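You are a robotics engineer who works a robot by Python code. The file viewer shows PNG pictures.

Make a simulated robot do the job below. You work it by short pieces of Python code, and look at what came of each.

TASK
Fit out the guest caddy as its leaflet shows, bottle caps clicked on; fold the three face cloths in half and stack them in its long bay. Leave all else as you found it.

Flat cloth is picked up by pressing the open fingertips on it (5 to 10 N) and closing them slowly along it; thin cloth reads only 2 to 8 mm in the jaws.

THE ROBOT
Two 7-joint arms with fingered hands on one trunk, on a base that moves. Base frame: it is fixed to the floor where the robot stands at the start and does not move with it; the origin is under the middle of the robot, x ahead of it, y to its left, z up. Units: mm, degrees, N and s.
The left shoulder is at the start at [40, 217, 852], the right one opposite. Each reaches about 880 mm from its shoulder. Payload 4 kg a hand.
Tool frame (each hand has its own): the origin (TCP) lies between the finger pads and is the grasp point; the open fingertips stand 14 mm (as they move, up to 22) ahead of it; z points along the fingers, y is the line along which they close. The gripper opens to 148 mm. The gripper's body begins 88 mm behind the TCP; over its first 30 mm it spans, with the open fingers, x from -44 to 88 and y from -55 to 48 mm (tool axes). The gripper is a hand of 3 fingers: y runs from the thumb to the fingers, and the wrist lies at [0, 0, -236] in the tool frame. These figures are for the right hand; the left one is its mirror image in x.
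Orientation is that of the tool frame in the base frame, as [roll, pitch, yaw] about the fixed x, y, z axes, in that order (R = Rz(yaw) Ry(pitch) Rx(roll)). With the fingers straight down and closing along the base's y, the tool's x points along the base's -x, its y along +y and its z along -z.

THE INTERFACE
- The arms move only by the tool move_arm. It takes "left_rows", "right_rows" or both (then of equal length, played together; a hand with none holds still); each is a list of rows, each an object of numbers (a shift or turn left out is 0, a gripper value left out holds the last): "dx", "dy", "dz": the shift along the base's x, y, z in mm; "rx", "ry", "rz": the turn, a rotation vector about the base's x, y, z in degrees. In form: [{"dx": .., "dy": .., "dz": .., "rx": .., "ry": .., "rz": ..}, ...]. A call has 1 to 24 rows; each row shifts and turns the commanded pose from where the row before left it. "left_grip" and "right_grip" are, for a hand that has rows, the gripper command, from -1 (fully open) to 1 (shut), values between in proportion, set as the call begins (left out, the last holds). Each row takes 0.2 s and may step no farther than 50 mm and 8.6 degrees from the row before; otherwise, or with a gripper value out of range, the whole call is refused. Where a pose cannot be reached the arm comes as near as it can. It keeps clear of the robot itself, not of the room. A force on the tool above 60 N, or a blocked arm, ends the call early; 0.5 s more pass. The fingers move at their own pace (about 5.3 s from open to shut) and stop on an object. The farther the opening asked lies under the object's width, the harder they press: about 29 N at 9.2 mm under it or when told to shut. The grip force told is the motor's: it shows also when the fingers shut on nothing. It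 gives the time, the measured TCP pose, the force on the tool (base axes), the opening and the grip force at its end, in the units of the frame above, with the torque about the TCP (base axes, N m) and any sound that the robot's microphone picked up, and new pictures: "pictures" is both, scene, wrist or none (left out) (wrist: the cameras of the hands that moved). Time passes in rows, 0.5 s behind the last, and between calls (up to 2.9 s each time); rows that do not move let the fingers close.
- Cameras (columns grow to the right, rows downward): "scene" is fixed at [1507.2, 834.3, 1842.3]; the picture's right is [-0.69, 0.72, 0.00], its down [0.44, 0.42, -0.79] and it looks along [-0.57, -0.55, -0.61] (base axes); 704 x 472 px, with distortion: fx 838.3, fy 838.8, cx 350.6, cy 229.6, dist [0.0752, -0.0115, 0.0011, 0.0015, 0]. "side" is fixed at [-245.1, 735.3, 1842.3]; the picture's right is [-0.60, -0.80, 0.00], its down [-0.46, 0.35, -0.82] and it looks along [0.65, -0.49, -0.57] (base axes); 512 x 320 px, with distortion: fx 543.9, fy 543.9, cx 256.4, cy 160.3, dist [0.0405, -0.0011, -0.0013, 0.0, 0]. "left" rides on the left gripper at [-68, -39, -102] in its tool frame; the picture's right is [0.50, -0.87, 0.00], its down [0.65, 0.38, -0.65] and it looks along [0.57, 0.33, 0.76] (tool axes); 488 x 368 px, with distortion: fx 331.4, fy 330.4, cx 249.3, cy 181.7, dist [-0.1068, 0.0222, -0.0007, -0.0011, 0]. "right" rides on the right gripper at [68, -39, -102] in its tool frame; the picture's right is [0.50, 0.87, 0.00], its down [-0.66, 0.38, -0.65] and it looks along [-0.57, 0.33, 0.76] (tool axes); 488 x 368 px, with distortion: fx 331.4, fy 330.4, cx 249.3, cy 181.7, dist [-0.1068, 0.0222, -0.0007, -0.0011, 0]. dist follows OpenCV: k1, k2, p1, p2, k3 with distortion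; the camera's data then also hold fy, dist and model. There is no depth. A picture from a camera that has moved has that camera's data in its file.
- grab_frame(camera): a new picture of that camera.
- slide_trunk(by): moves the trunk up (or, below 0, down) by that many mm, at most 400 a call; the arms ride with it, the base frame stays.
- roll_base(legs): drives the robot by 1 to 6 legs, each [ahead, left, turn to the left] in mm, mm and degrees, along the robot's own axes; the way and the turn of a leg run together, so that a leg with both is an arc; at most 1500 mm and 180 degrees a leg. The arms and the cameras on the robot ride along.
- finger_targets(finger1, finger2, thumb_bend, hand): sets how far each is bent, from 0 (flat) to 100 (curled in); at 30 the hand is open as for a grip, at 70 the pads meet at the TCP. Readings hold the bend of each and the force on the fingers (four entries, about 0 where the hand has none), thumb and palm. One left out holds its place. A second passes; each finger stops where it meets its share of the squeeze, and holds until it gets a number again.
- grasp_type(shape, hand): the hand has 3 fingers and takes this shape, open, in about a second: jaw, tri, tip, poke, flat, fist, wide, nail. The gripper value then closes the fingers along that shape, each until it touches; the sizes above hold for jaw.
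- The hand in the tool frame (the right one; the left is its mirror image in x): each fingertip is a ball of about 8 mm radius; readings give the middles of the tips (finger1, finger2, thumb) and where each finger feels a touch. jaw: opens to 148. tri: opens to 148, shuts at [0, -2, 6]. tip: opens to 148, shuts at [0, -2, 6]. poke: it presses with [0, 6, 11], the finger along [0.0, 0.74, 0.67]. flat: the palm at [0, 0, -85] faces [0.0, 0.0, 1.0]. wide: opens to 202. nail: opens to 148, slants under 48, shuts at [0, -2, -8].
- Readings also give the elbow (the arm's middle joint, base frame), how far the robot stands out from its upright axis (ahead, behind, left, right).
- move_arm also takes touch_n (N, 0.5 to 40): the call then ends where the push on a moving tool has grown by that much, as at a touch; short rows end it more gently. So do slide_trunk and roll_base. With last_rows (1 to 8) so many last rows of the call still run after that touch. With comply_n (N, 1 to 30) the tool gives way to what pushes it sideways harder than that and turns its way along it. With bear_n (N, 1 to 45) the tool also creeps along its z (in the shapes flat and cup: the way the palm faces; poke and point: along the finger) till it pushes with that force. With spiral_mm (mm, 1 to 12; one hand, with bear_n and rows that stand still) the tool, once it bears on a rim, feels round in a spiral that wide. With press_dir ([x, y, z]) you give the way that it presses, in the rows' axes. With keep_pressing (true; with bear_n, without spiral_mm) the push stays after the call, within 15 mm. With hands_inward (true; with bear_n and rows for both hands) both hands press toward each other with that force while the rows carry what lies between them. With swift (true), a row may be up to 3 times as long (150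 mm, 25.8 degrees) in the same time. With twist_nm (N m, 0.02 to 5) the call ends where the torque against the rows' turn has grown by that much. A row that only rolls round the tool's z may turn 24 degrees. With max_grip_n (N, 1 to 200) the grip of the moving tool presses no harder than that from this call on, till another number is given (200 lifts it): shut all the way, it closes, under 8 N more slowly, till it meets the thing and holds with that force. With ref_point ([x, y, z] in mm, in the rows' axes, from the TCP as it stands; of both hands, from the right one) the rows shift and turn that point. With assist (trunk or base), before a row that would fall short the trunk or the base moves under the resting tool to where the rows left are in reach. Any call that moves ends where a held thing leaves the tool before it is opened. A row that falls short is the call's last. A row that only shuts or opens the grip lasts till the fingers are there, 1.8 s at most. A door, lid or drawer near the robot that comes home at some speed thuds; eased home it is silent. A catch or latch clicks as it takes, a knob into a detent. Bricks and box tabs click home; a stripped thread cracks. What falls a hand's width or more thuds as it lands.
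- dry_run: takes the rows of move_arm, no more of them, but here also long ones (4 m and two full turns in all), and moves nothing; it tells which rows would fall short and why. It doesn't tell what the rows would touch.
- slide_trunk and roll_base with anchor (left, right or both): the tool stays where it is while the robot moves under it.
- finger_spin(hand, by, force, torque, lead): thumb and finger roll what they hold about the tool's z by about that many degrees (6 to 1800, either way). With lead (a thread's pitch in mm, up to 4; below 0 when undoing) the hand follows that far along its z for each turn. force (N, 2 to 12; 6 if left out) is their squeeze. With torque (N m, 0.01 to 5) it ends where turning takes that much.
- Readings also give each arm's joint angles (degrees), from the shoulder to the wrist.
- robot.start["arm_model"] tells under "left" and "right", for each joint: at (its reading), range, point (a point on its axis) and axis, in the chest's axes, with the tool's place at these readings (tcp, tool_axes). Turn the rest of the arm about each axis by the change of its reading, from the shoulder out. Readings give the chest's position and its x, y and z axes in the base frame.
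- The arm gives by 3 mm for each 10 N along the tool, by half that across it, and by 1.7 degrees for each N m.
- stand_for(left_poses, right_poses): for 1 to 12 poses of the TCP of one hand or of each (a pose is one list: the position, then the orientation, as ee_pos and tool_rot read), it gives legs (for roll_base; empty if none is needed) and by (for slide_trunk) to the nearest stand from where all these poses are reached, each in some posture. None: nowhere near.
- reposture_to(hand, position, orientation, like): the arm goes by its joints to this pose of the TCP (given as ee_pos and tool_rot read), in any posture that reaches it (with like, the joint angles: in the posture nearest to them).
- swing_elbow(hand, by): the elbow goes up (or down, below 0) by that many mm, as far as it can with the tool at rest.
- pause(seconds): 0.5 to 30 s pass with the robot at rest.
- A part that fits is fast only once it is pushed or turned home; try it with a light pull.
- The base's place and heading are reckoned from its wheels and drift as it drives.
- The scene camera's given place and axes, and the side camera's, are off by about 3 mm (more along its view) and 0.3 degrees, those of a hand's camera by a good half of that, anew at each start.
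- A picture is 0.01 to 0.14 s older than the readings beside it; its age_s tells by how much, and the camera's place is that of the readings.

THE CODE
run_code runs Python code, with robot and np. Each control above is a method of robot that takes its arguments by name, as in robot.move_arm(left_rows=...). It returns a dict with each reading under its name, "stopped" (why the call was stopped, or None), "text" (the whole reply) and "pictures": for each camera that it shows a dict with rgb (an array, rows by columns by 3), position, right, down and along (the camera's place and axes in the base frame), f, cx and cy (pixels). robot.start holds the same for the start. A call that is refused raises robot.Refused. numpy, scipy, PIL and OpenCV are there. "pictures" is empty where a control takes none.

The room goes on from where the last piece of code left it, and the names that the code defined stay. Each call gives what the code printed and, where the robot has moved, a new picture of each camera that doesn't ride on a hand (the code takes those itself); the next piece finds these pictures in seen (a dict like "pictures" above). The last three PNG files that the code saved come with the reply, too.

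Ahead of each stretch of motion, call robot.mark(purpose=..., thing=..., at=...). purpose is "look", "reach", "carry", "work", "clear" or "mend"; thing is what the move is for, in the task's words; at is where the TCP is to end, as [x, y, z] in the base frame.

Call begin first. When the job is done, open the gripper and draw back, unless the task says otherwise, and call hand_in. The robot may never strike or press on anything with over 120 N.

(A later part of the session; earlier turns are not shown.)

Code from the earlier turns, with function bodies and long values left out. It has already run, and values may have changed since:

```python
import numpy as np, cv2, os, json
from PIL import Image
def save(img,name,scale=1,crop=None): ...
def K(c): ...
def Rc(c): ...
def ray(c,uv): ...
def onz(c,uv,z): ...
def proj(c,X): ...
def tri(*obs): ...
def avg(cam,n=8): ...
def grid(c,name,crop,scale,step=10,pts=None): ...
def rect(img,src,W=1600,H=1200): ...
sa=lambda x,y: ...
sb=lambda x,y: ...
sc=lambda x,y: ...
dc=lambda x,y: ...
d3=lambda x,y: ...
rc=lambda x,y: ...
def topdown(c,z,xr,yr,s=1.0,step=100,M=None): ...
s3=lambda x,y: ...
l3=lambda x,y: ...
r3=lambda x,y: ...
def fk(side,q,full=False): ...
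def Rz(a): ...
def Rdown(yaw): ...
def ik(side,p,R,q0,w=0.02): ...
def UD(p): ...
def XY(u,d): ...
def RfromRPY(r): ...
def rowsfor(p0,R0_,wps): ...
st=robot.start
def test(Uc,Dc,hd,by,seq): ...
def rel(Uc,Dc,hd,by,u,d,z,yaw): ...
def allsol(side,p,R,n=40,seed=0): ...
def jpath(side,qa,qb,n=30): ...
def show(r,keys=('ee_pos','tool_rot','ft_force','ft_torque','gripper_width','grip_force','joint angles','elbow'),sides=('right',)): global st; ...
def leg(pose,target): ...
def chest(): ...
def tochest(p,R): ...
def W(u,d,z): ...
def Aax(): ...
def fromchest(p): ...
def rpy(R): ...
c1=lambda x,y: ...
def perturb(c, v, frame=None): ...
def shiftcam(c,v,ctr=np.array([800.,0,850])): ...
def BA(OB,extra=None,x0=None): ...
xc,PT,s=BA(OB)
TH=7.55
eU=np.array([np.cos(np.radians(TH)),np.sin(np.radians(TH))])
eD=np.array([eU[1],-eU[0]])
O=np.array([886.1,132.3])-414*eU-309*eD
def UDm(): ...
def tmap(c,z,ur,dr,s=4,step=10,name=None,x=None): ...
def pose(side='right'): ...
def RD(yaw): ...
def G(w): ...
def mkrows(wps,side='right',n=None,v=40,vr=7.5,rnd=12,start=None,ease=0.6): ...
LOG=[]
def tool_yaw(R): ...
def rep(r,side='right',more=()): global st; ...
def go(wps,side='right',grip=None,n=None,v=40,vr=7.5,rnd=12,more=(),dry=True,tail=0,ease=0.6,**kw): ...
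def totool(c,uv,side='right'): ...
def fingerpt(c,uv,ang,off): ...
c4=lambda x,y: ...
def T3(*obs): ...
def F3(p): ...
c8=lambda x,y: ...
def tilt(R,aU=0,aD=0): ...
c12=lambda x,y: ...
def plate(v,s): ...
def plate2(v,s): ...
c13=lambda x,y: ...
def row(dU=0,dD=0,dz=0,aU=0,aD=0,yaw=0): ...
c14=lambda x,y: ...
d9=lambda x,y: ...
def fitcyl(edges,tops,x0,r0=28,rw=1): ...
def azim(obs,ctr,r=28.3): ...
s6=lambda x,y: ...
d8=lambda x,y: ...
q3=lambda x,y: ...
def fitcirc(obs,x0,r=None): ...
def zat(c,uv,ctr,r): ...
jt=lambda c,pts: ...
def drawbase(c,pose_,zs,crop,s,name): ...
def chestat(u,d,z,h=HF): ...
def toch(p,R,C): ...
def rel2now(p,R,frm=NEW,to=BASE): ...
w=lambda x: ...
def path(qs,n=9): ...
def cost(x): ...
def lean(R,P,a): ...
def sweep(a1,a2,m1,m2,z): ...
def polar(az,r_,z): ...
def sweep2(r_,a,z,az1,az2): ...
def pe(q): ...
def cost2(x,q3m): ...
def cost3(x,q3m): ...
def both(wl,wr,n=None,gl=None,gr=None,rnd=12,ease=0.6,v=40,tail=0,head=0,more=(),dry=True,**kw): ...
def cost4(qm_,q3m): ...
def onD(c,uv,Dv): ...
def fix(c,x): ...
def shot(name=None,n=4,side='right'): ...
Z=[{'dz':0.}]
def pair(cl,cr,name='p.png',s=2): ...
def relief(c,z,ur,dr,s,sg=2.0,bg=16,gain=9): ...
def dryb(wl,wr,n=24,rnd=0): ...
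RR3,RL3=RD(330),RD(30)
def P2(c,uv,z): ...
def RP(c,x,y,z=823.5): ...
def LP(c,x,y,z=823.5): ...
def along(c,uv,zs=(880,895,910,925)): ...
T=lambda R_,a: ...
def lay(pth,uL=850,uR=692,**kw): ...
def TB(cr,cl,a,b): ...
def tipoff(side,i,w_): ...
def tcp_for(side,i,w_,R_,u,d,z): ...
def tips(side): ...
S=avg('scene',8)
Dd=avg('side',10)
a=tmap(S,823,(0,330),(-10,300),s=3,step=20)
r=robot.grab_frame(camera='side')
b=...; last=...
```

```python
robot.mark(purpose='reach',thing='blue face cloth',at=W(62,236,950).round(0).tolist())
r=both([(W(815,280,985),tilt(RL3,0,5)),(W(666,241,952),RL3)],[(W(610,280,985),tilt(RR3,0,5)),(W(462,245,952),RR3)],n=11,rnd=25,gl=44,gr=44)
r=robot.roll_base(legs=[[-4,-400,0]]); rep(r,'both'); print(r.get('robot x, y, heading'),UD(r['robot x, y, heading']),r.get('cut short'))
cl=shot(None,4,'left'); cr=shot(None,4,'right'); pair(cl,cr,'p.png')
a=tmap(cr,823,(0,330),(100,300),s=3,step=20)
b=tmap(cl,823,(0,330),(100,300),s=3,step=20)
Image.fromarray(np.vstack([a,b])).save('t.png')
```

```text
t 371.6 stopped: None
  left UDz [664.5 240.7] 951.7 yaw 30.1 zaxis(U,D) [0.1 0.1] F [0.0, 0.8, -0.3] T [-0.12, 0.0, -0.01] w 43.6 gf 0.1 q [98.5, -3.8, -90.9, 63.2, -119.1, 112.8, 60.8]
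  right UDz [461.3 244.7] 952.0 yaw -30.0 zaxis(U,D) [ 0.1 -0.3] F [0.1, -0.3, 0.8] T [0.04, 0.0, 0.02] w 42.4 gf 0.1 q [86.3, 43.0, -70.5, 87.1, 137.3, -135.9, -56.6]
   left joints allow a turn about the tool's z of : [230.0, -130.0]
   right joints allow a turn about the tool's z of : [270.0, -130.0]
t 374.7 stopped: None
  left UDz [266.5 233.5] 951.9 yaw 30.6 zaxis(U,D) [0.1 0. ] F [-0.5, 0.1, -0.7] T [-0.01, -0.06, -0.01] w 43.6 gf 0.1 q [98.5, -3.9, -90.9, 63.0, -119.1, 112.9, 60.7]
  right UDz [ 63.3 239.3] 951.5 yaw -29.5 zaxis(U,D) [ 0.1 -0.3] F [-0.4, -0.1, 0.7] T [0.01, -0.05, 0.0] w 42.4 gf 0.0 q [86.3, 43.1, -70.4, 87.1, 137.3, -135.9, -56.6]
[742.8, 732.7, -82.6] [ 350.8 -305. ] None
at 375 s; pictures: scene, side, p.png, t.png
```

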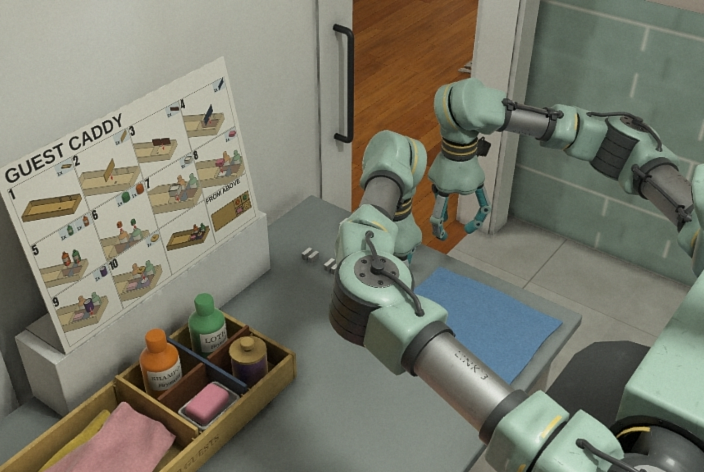

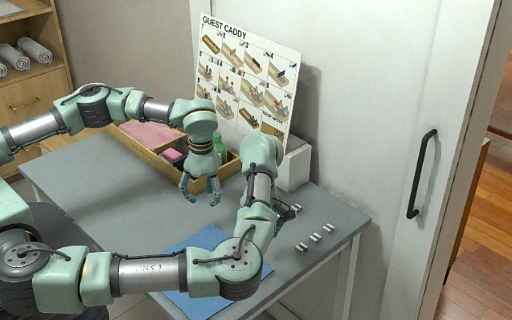

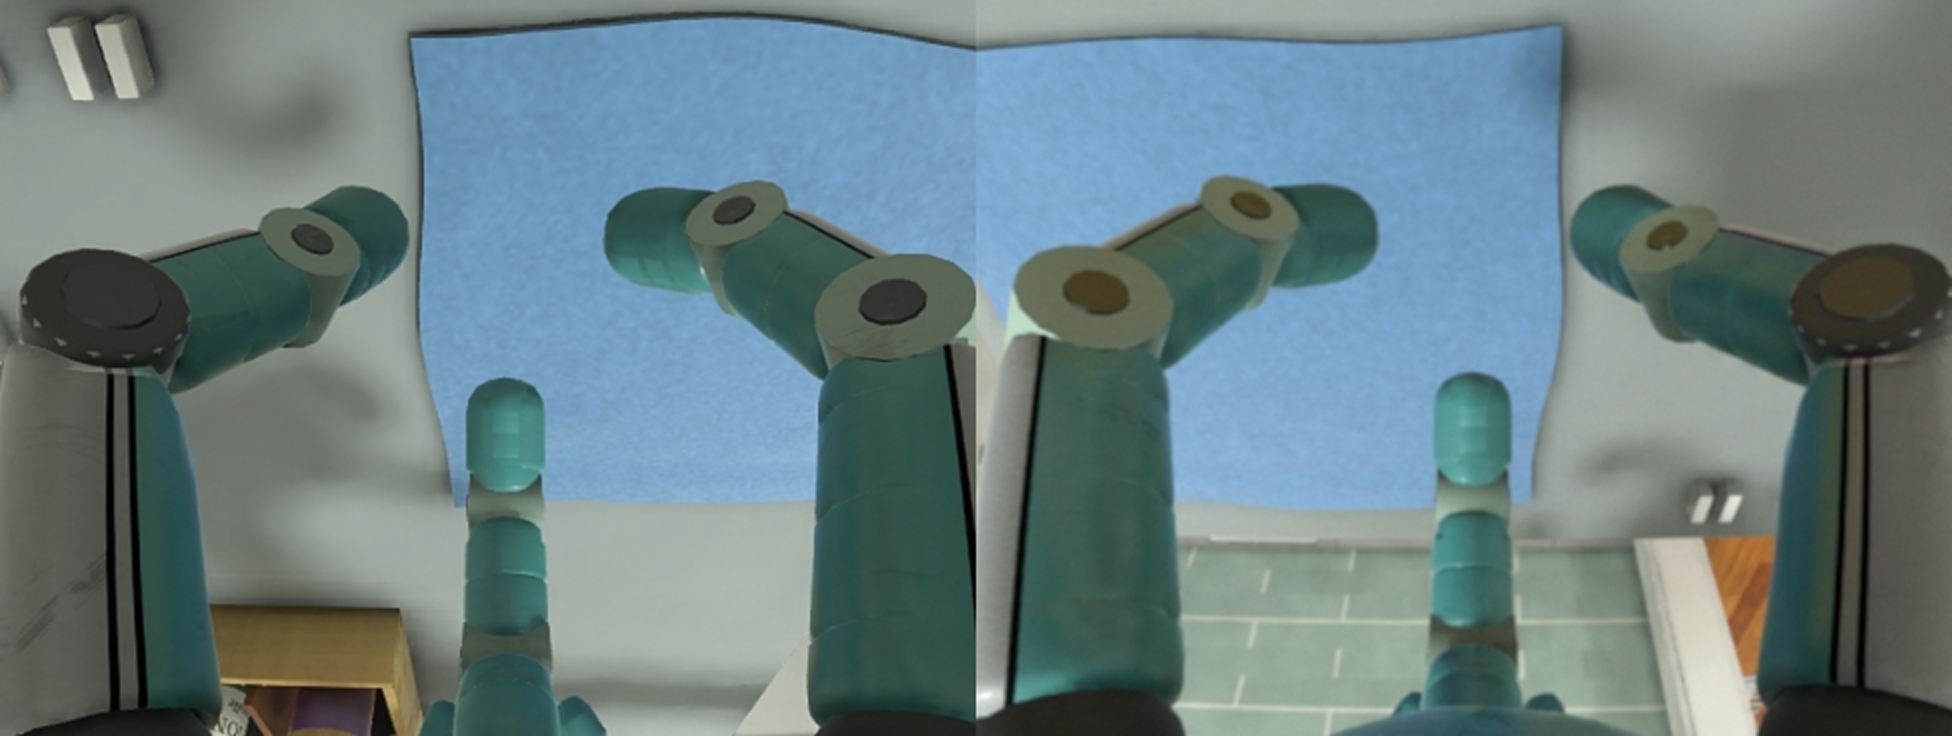

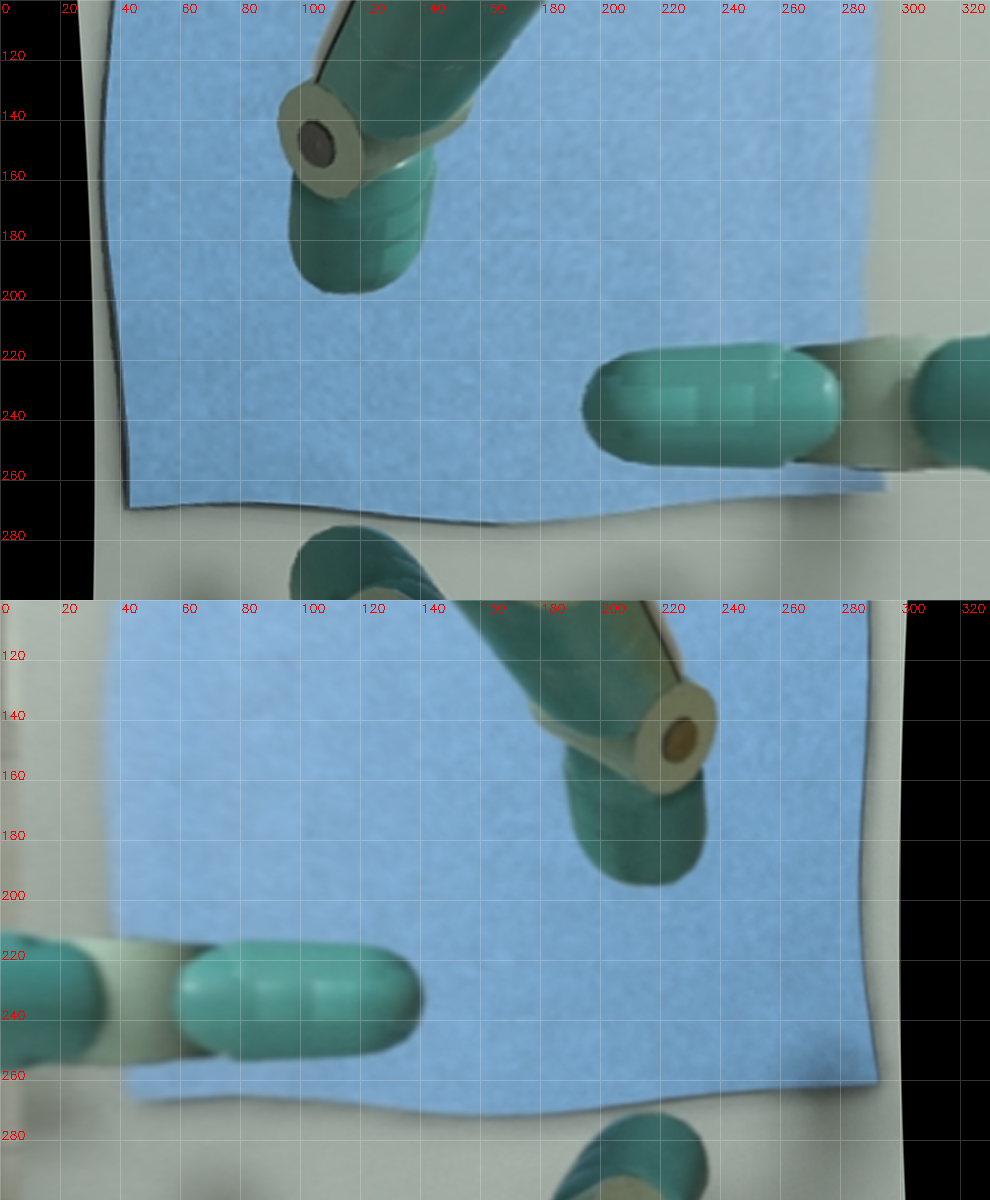

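```python
robot.mark(purpose='reach',thing='blue face cloth',at=W(65,236,838).round(0).tolist())
r=both([(W(265.5,230,842),RL3)],[(W(65,236,842),RR3)],n=8)
r=rep(robot.move_arm(left_rows=Z*5,right_rows=Z*5,bear_n=9),'both')
print(tips('left'),tips('right'))
cl=shot(None,2,'left'); cr=shot(None,2,'right'); pair(cl,cr,'p0.png')
```

```text
t 376.8 stopped: None
  left UDz [267.  229.9] 841.7 yaw 30.1 zaxis(U,D) [0.1 0. ] F [-0.4, 0.3, 0.2] T [-0.05, -0.06, 0.0] w 43.6 gf 0.1 q [87.3, -3.6, -93.7, 64.8, -123.5, 103.3, 66.5]
  right UDz [ 66.4 236. ] 842.6 yaw -29.9 zaxis(U,D) [-0.3 -0.1] F [0.1, -0.4, 0.6] T [0.05, 0.01, 0.02] w 42.4 gf 0.1 q [70.5, 42.7, -65.1, 89.2, 119.4, -125.9, -63.9]
   left joints allow a turn about the tool's z of : [240.0, -120.0]
   right joints allow a turn about the tool's z of : [250.0, -120.0]
t 378.3 stopped: None
  left UDz [266.8 229.5] 836.2 yaw 30.2 zaxis(U,D) [0.1 0.1] F [-0.5, 1.4, 8.6] T [-0.09, -0.1, -0.01] w 44.8 gf 0.0 q [86.6, -3.8, -93.9, 64.2, -123.6, 102.6, 66.4]
  right UDz [ 66.6 236.2] 837.4 yaw -29.9 zaxis(U,D) [-0.2 -0. ] F [-1.6, 0.1, 9.1] T [0.12, -0.06, 0.01] w 45.2 gf 0.0 q [69.7, 42.3, -64.7, 88.4, 118.3, -125.3, -64.7]
   left_mean force : [-0.41, 1.11, 5.27]
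   right_mean force : [-1.14, -0.23, 5.97]
   left joints allow a turn about the tool's z of : [240.0, -120.0]
   right joints allow a turn about the tool's z of : [250.0, -120.0]
[([281.7, 203.7], 830.5), ([236.1, 229.4], 831.3), ([281.7, 255.0], 830.1)] [([51.5, 209.8], 832.2), ([96.1, 236.0], 830.9), ([52.0, 261.8], 831.8)]
at 378 s; pictures: scene, side, p0.png
```

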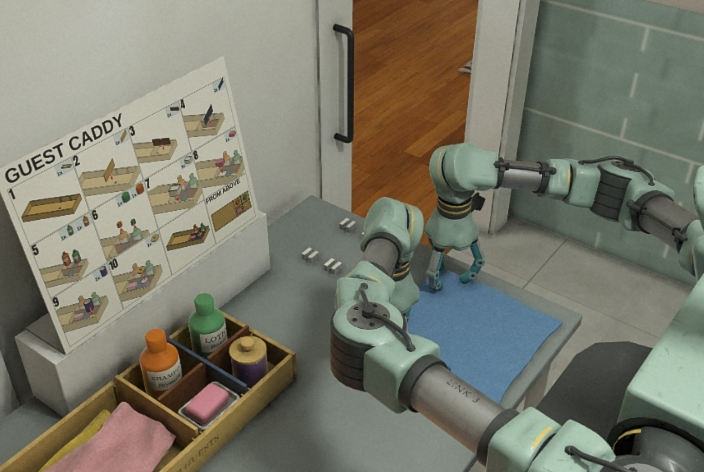

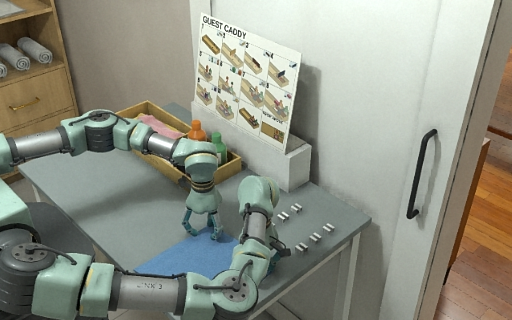

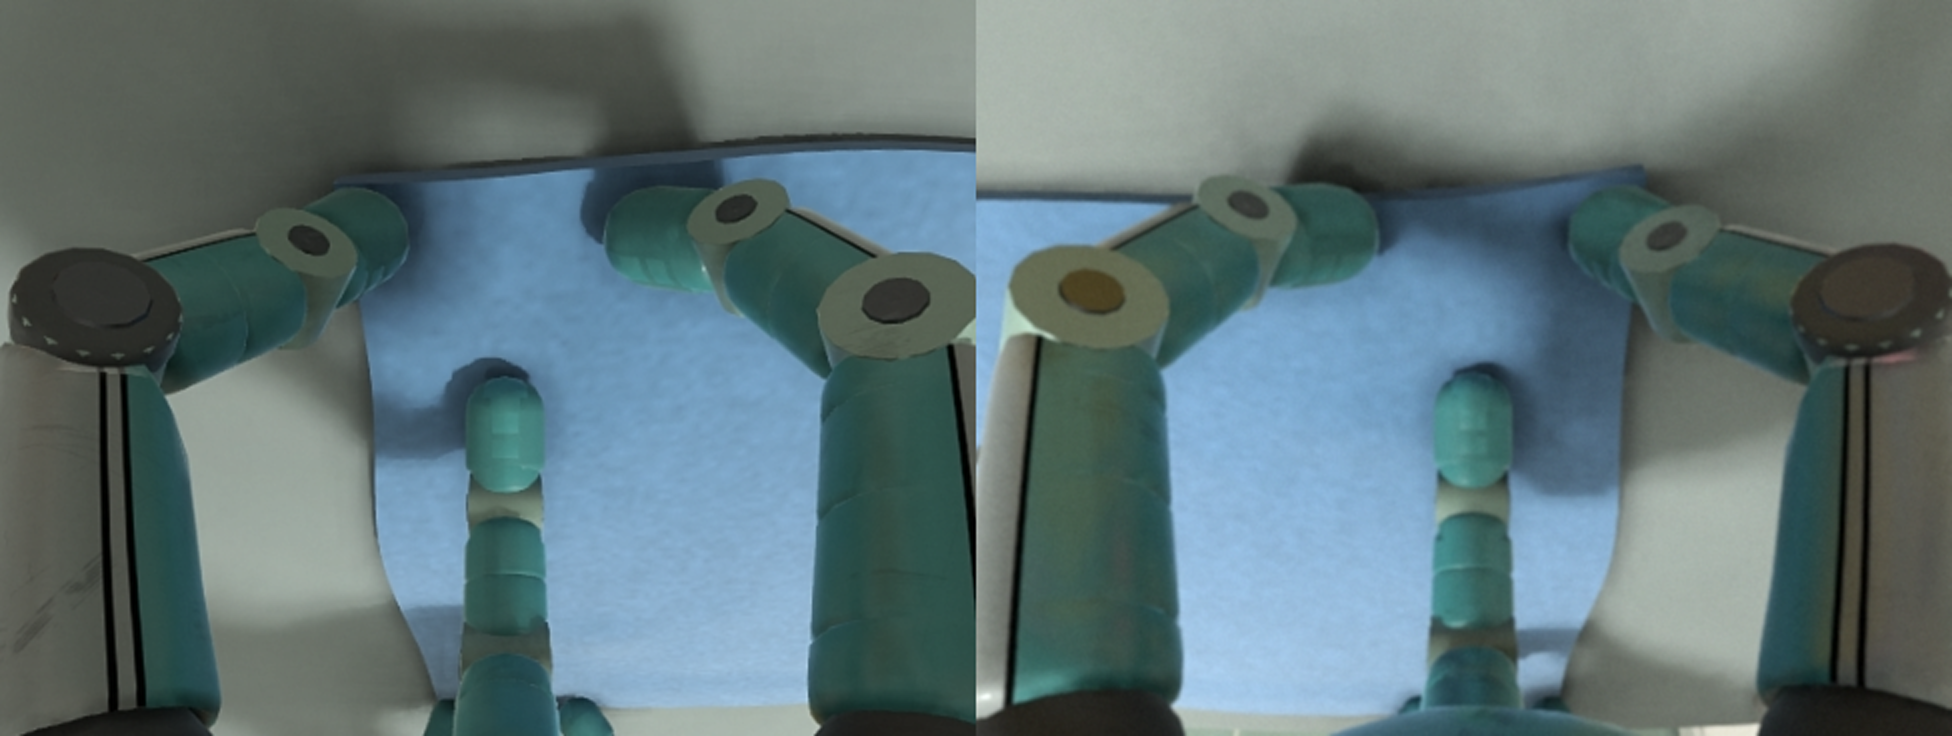

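```python
robot.mark(purpose='work',thing='blue face cloth',at=W(82,236,837).round(0).tolist())
rl=[row(dU=-16/7)]*7+Z*3
rr=[row(dU=16/7)]*7+Z*3
r=rep(robot.move_arm(left_rows=rl,right_rows=rr,left_grip=G(1),right_grip=G(1),max_grip_n=16,bear_n=9.5),'both')
cl=shot(None,3,'left'); cr=shot(None,3,'right'); pair(cl,cr,'p.png')
```

```text
t 381.0 stopped: None
  left UDz [249.6 229.9] 833.8 yaw 30.2 zaxis(U,D) [-0.   0.1] F [-0.9, -0.3, 6.1] T [-0.02, 0.14, 0.02] w 20.0 gf 16.0 q [86.5, -6.7, -94.1, 60.8, -123.5, 102.3, 66.0]
  right UDz [ 82.4 237.3] 837.5 yaw -29.9 zaxis(U,D) [-0.2  0.1] F [0.1, -3.3, 5.5] T [0.03, -0.07, -0.02] w 8.4 gf 16.3 q [70.2, 41.0, -65.7, 89.3, 118.2, -125.0, -62.6]
   left_mean force : [-0.99, 0.03, 5.42]
   right_mean force : [-1.54, -2.23, 8.26]
   left joints allow a turn about the tool's z of : [240.0, -120.0]
   right joints allow a turn about the tool's z of : [250.0, -130.0]
at 381 s; pictures: scene, side, p.png
```

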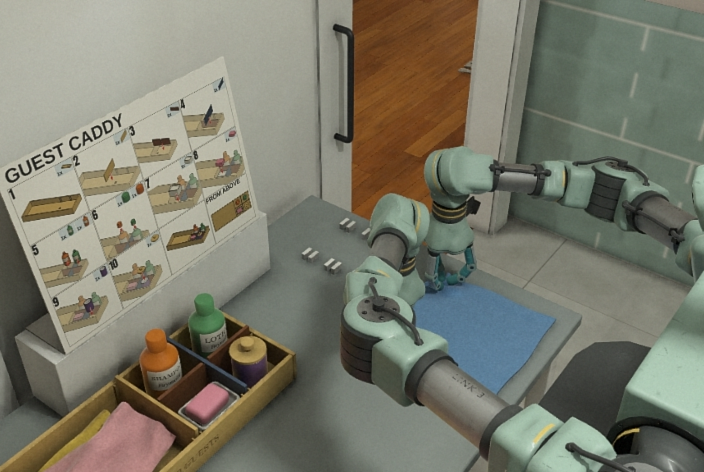

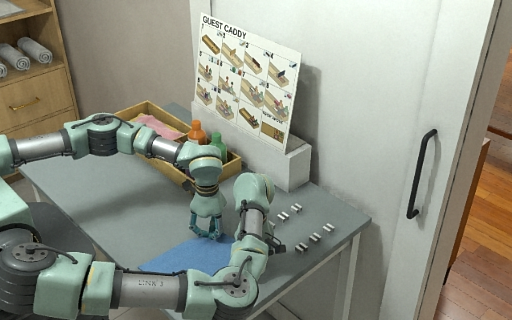

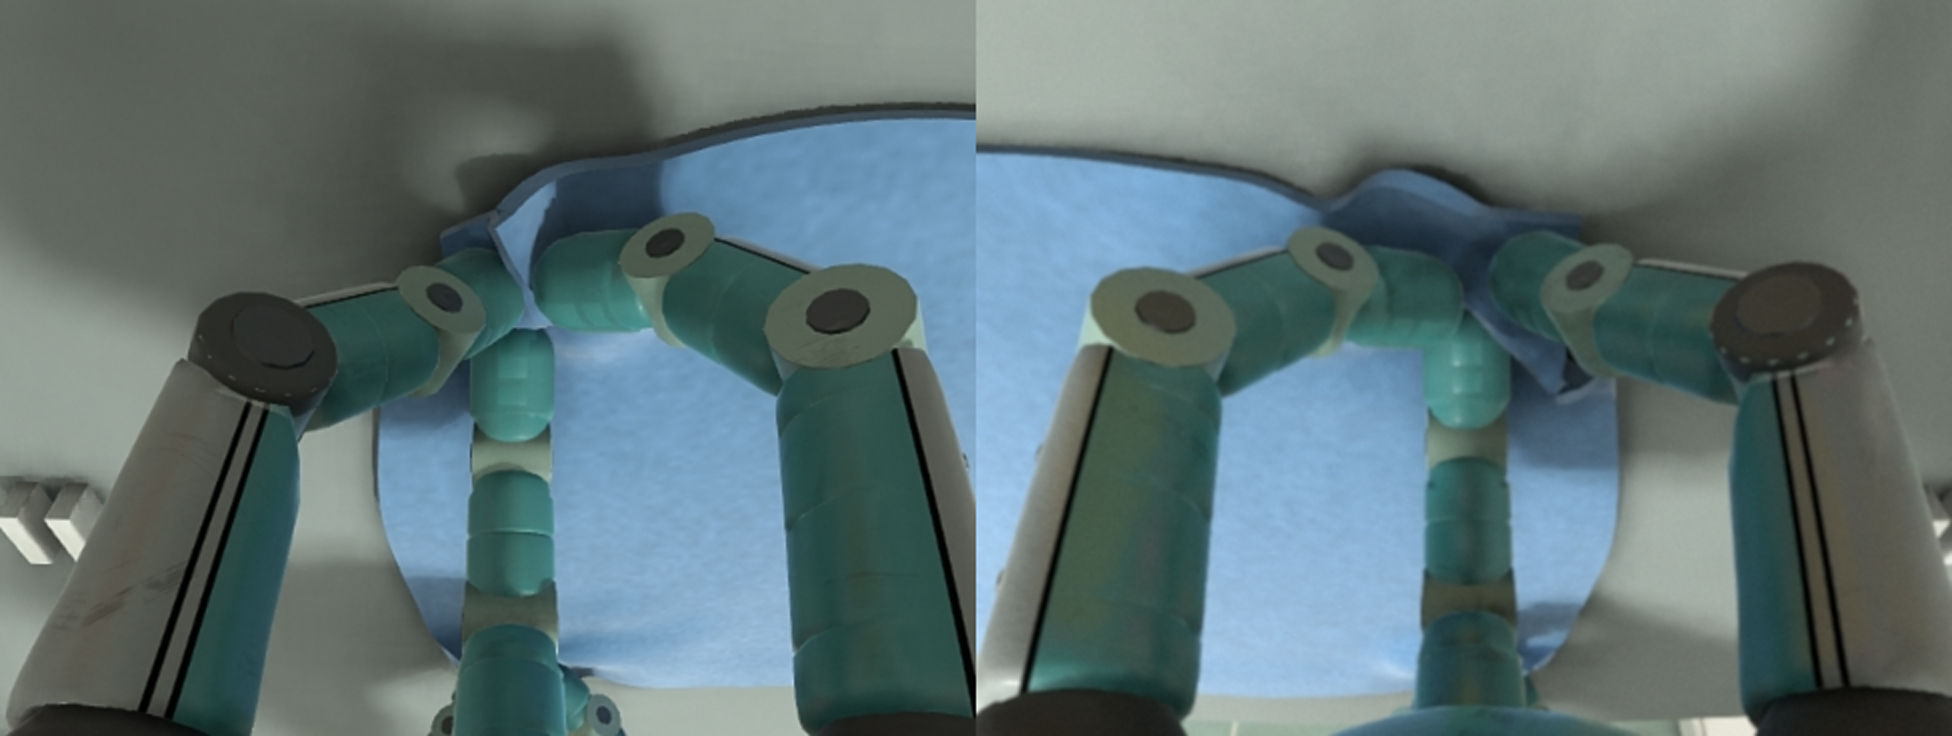

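```python
robot.mark(purpose='carry',thing='blue face cloth',at=W(83,228,897).round(0).tolist())
r=both([(W(250,224,897),RL3)],[(W(83,228,897),RR3)],n=7,max_grip_n=21,more=('bend','fingertips'))
cl=shot(None,3,'left'); cr=shot(None,3,'right'); pair(cl,cr,'p.png')
Dd=avg('side',8); Dd['id']='D'; grid(Dd,'d.png',(130,170,300,320),7)
```

```text
t 382.9 stopped: None
  left UDz [250.9 223.8] 893.3 yaw 29.7 zaxis(U,D) [0.1 0. ] F [-0.6, 0.7, -0.1] T [-0.09, -0.07, 0.0] w 13.6 gf 20.8 q [92.8, -5.7, -92.8, 64.0, -120.6, 107.3, 65.3]
     bend [72.0, 72.0, 67.0]
     fingertips [[-7.0, 6.3, -0.2], [2.9, 6.3, 3.7], [0.1, -11.8, 4.2]]
  right UDz [ 83.  226.8] 893.3 yaw -30.1 zaxis(U,D) [-0.  0.] F [-0.2, -0.4, 0.1] T [0.07, -0.03, 0.0] w 5.6 gf 21.6 q [78.5, 43.2, -69.5, 92.8, 128.1, -128.9, -56.6]
     bend [68.0, 71.0, 70.0]
     fingertips [[12.0, 8.9, 0.7], [-4.7, 6.2, 4.8], [0.3, -1.9, 5.3]]
   left joints allow a turn about the tool's z of : [240.0, -120.0]
   right joints allow a turn about the tool's z of : [260.0, -130.0]
at 383 s; pictures: scene, side, p.png, d.png
```

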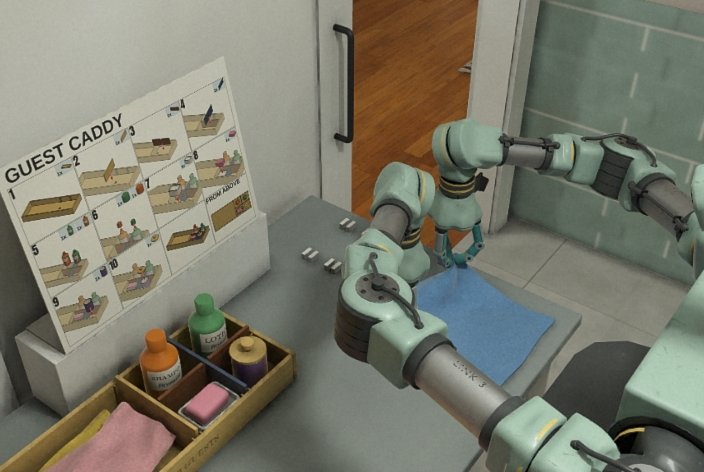

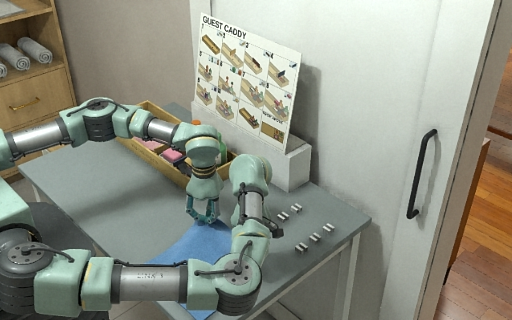

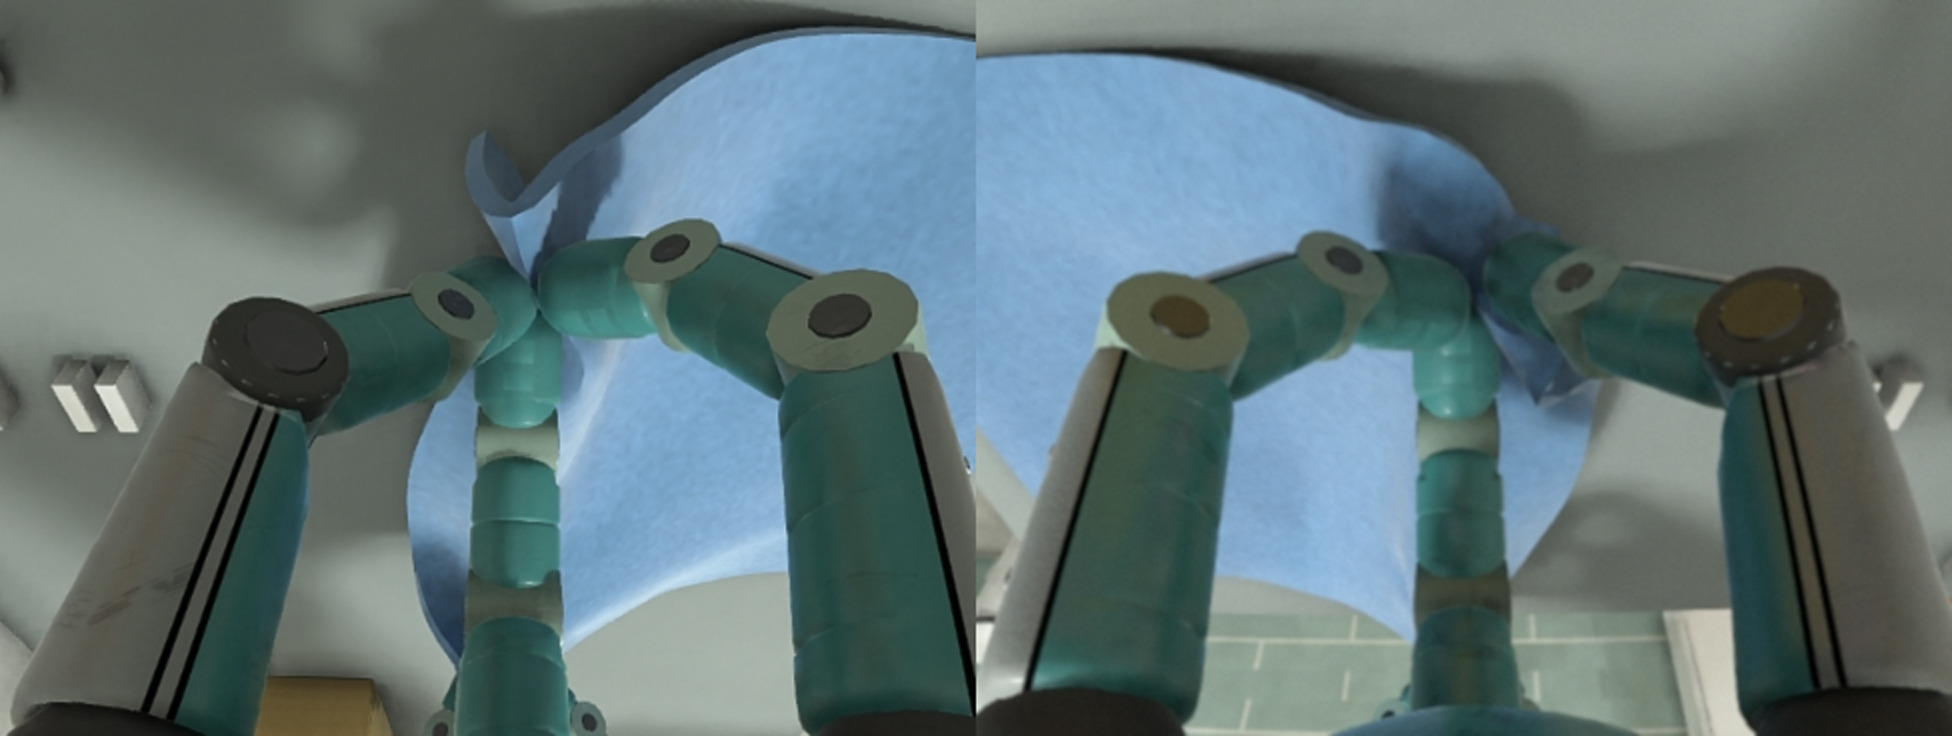

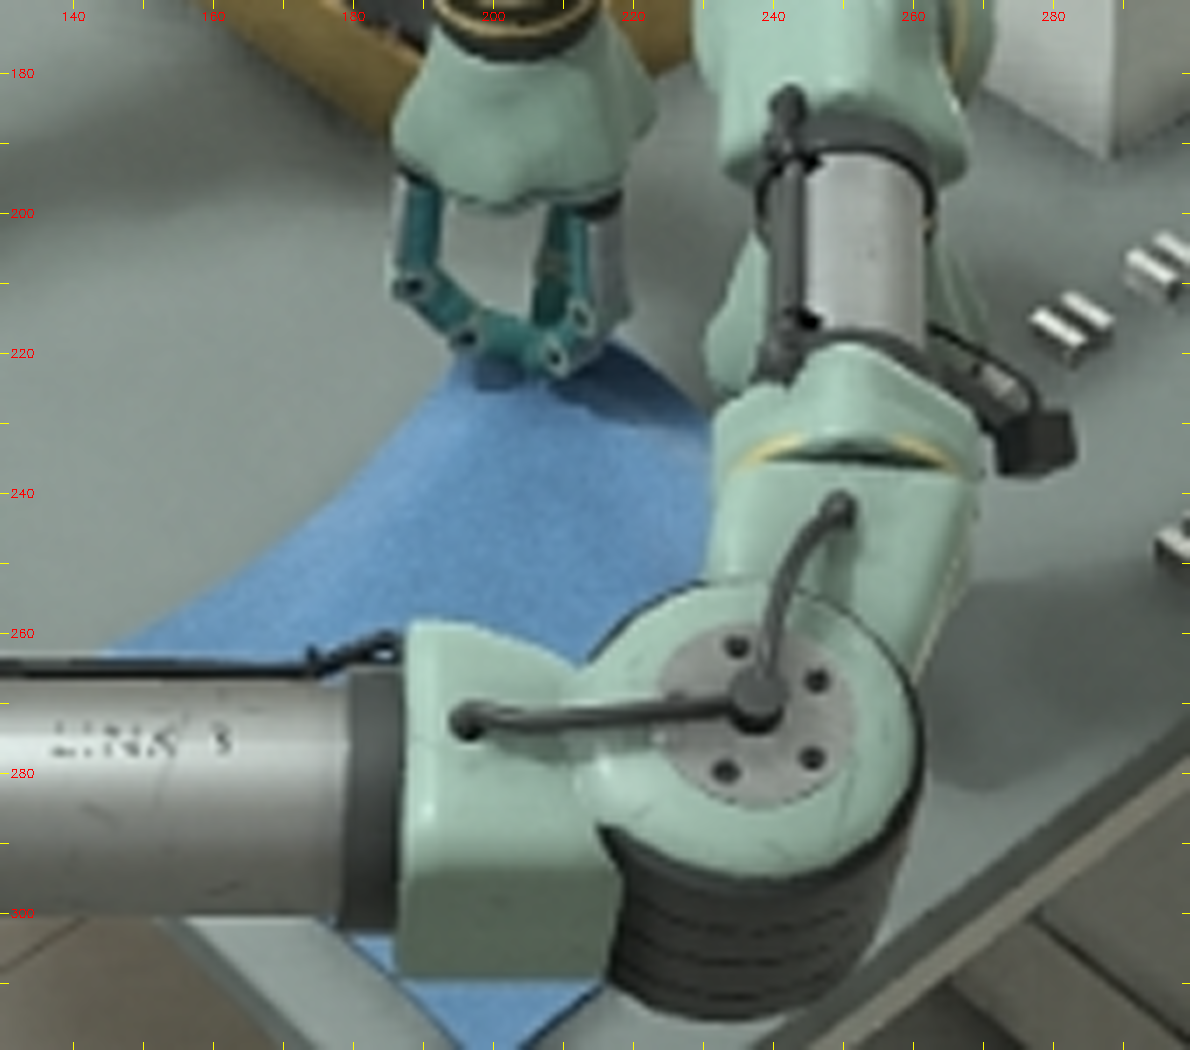

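```python
c2=shot(None,6,'right'); l2=shot(None,6,'left')
grid(c2,'r.png',(190,40,350,230),7); grid(l2,'l.png',(170,60,330,230),7)
S=avg('scene',8); S['id']='S'; grid(S,'s.png',(410,230,520,310),12)
print(np.abs(c2['rgb'].astype(float)-cr['rgb']).mean(),np.abs(l2['rgb'].astype(float)-cl['rgb']).mean())
for L in LOG[-22:]: print(L.get('time_s'),L.get('right_gripper_width'),L.get('right_fingertips'),L.get('left_gripper_width'),L.get('left_fingertips'))
```

```text
3.862626960085531 9.57689809040152
322.0 47.6 [[28.2, 16.5, 6.4], [-27.8, 16.1, 5.7], [0.3, -31.2, 5.6]] 111.6 [[-54.6, 32.5, 5.9], [55.4, 31.8, 5.8], [-0.2, -63.0, 6.1]]
326.5 47.6 [[28.2, 16.5, 6.4], [-27.8, 16.1, 5.7], [0.3, -31.2, 5.6]] 11.2 [[-12.1, 6.8, 6.2], [12.6, 6.8, 5.6], [0.5, -14.0, 5.8]]
329.1 47.6 [[28.2, 16.5, 6.4], [-27.8, 16.1, 5.7], [0.3, -31.2, 5.6]] 12.0 [[-12.2, 7.9, 7.2], [12.6, 6.8, 5.6], [0.5, -14.0, 5.8]]
333.7 47.6 [[28.2, 16.5, 6.4], [-27.8, 16.1, 5.7], [0.3, -31.2, 5.6]] 47.6 [[-27.2, 16.1, 5.6], [27.9, 15.7, 6.7], [0.0, -31.6, 6.2]]
335.9 41.6 [[25.0, 14.8, 6.5], [-24.5, 13.6, 6.4], [-0.2, -28.6, 6.1]] 42.0 [[-25.3, 14.0, 5.6], [25.0, 13.8, 6.0], [-0.4, -28.7, 6.3]]
337.5 42.8 [[25.0, 14.8, 6.5], [-24.6, 14.0, 4.9], [-0.2, -28.6, 6.1]] 41.6 [[-25.1, 15.4, 6.0], [25.0, 13.8, 6.0], [0.1, -28.1, 6.9]]
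338.4 42.0 [[25.0, 14.8, 6.5], [-24.0, 14.3, 6.0], [-0.2, -28.6, 6.1]] 42.4 [[-24.9, 13.9, 6.2], [25.0, 13.8, 6.0], [0.3, -29.3, 5.5]]
341.0 11.2 [[14.6, 10.1, 3.6], [-16.0, 8.9, 3.2], [-0.7, 1.7, 2.4]] 13.6 [[-14.1, 7.4, 1.1], [4.2, 4.4, 5.0], [0.4, -12.6, 4.9]]
342.9 10.8 [[13.9, 9.0, 3.1], [-15.0, 9.2, 2.6], [-0.7, 1.7, 2.4]] 12.0 [[-13.0, 6.2, 1.0], [4.0, 5.2, 4.6], [-0.1, -11.9, 5.6]]
346.5 10.8 [[13.1, 9.5, 2.8], [-15.5, 8.3, 2.6], [-0.7, 1.7, 2.4]] 11.6 [[-11.3, 7.1, 0.8], [4.0, 5.2, 4.6], [-0.1, -11.9, 5.6]]
353.1 10.8 [[13.1, 9.5, 2.8], [-15.7, 7.8, 4.1], [-0.7, 1.7, 2.4]] 11.2 [[-13.2, 6.3, 0.9], [4.0, 5.2, 4.6], [-0.1, -11.9, 5.6]]
357.9 10.8 [[13.1, 9.5, 2.8], [-15.7, 7.8, 4.1], [-0.7, 1.7, 2.4]] 11.2 [[-11.4, 6.5, 1.6], [4.0, 5.2, 4.6], [-0.1, -11.9, 5.6]]
360.7 10.8 [[13.1, 9.5, 2.8], [-15.7, 7.8, 4.1], [-0.7, 1.7, 2.4]] 11.2 [[-11.4, 6.5, 1.6], [4.0, 5.2, 4.6], [-0.2, -10.9, 5.7]]
364.3 10.8 [[13.1, 9.5, 2.8], [-15.7, 7.8, 4.1], [-0.7, 1.7, 2.4]] 11.2 [[-11.4, 6.5, 1.6], [4.0, 5.2, 4.6], [-0.2, -10.9, 5.7]]
365.9 47.6 [[27.8, 15.6, 5.8], [-26.8, 15.3, 6.0], [-0.2, -32.3, 5.7]] 48.8 [[-28.6, 15.8, 5.5], [28.9, 16.4, 5.8], [0.0, -32.6, 6.4]]
368.3 47.6 [[27.8, 15.6, 5.8], [-28.4, 16.0, 6.2], [-0.2, -32.3, 5.7]] 48.8 [[-28.6, 15.8, 5.5], [28.9, 16.4, 5.8], [0.0, -32.6, 6.4]]
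371.6 42.4 [[26.2, 15.4, 5.3], [-25.5, 14.9, 6.4], [-0.2, -29.4, 5.7]] 43.6 [[-25.8, 14.8, 5.7], [25.1, 14.9, 5.8], [-0.1, -29.6, 6.2]]
374.7 42.4 [[26.2, 15.4, 5.3], [-25.5, 14.9, 6.4], [-0.2, -29.4, 5.7]] 43.6 [[-25.8, 14.8, 5.7], [25.1, 14.9, 5.8], [-0.1, -29.6, 6.2]]
376.8 42.4 [[26.2, 15.4, 5.3], [-25.5, 14.9, 6.4], [-0.2, -29.4, 5.7]] 43.6 [[-25.8, 14.8, 5.7], [25.1, 14.9, 5.8], [-0.1, -29.6, 6.2]]
378.3 45.2 [[26.2, 15.4, 5.3], [-25.5, 14.9, 6.4], [-0.2, -29.4, 5.7]] 44.8 [[-25.8, 14.8, 5.7], [26.5, 15.5, 4.9], [-0.1, -29.6, 6.2]]
381.0 8.4 [[13.0, 6.5, 0.7], [-10.1, 8.5, 6.2], [0.6, -4.8, 5.0]] 20.0 [[-8.4, 7.1, -1.7], [6.2, 4.9, 2.4], [-0.6, -13.3, 2.9]]
382.9 5.6 [[12.0, 8.9, 0.7], [-4.7, 6.2, 4.8], [0.3, -1.9, 5.3]] 13.6 [[-7.0, 6.3, -0.2], [2.9, 6.3, 3.7], [0.1, -11.8, 4.2]]
at 383 s; pictures: r.png, l.png, s.png
```

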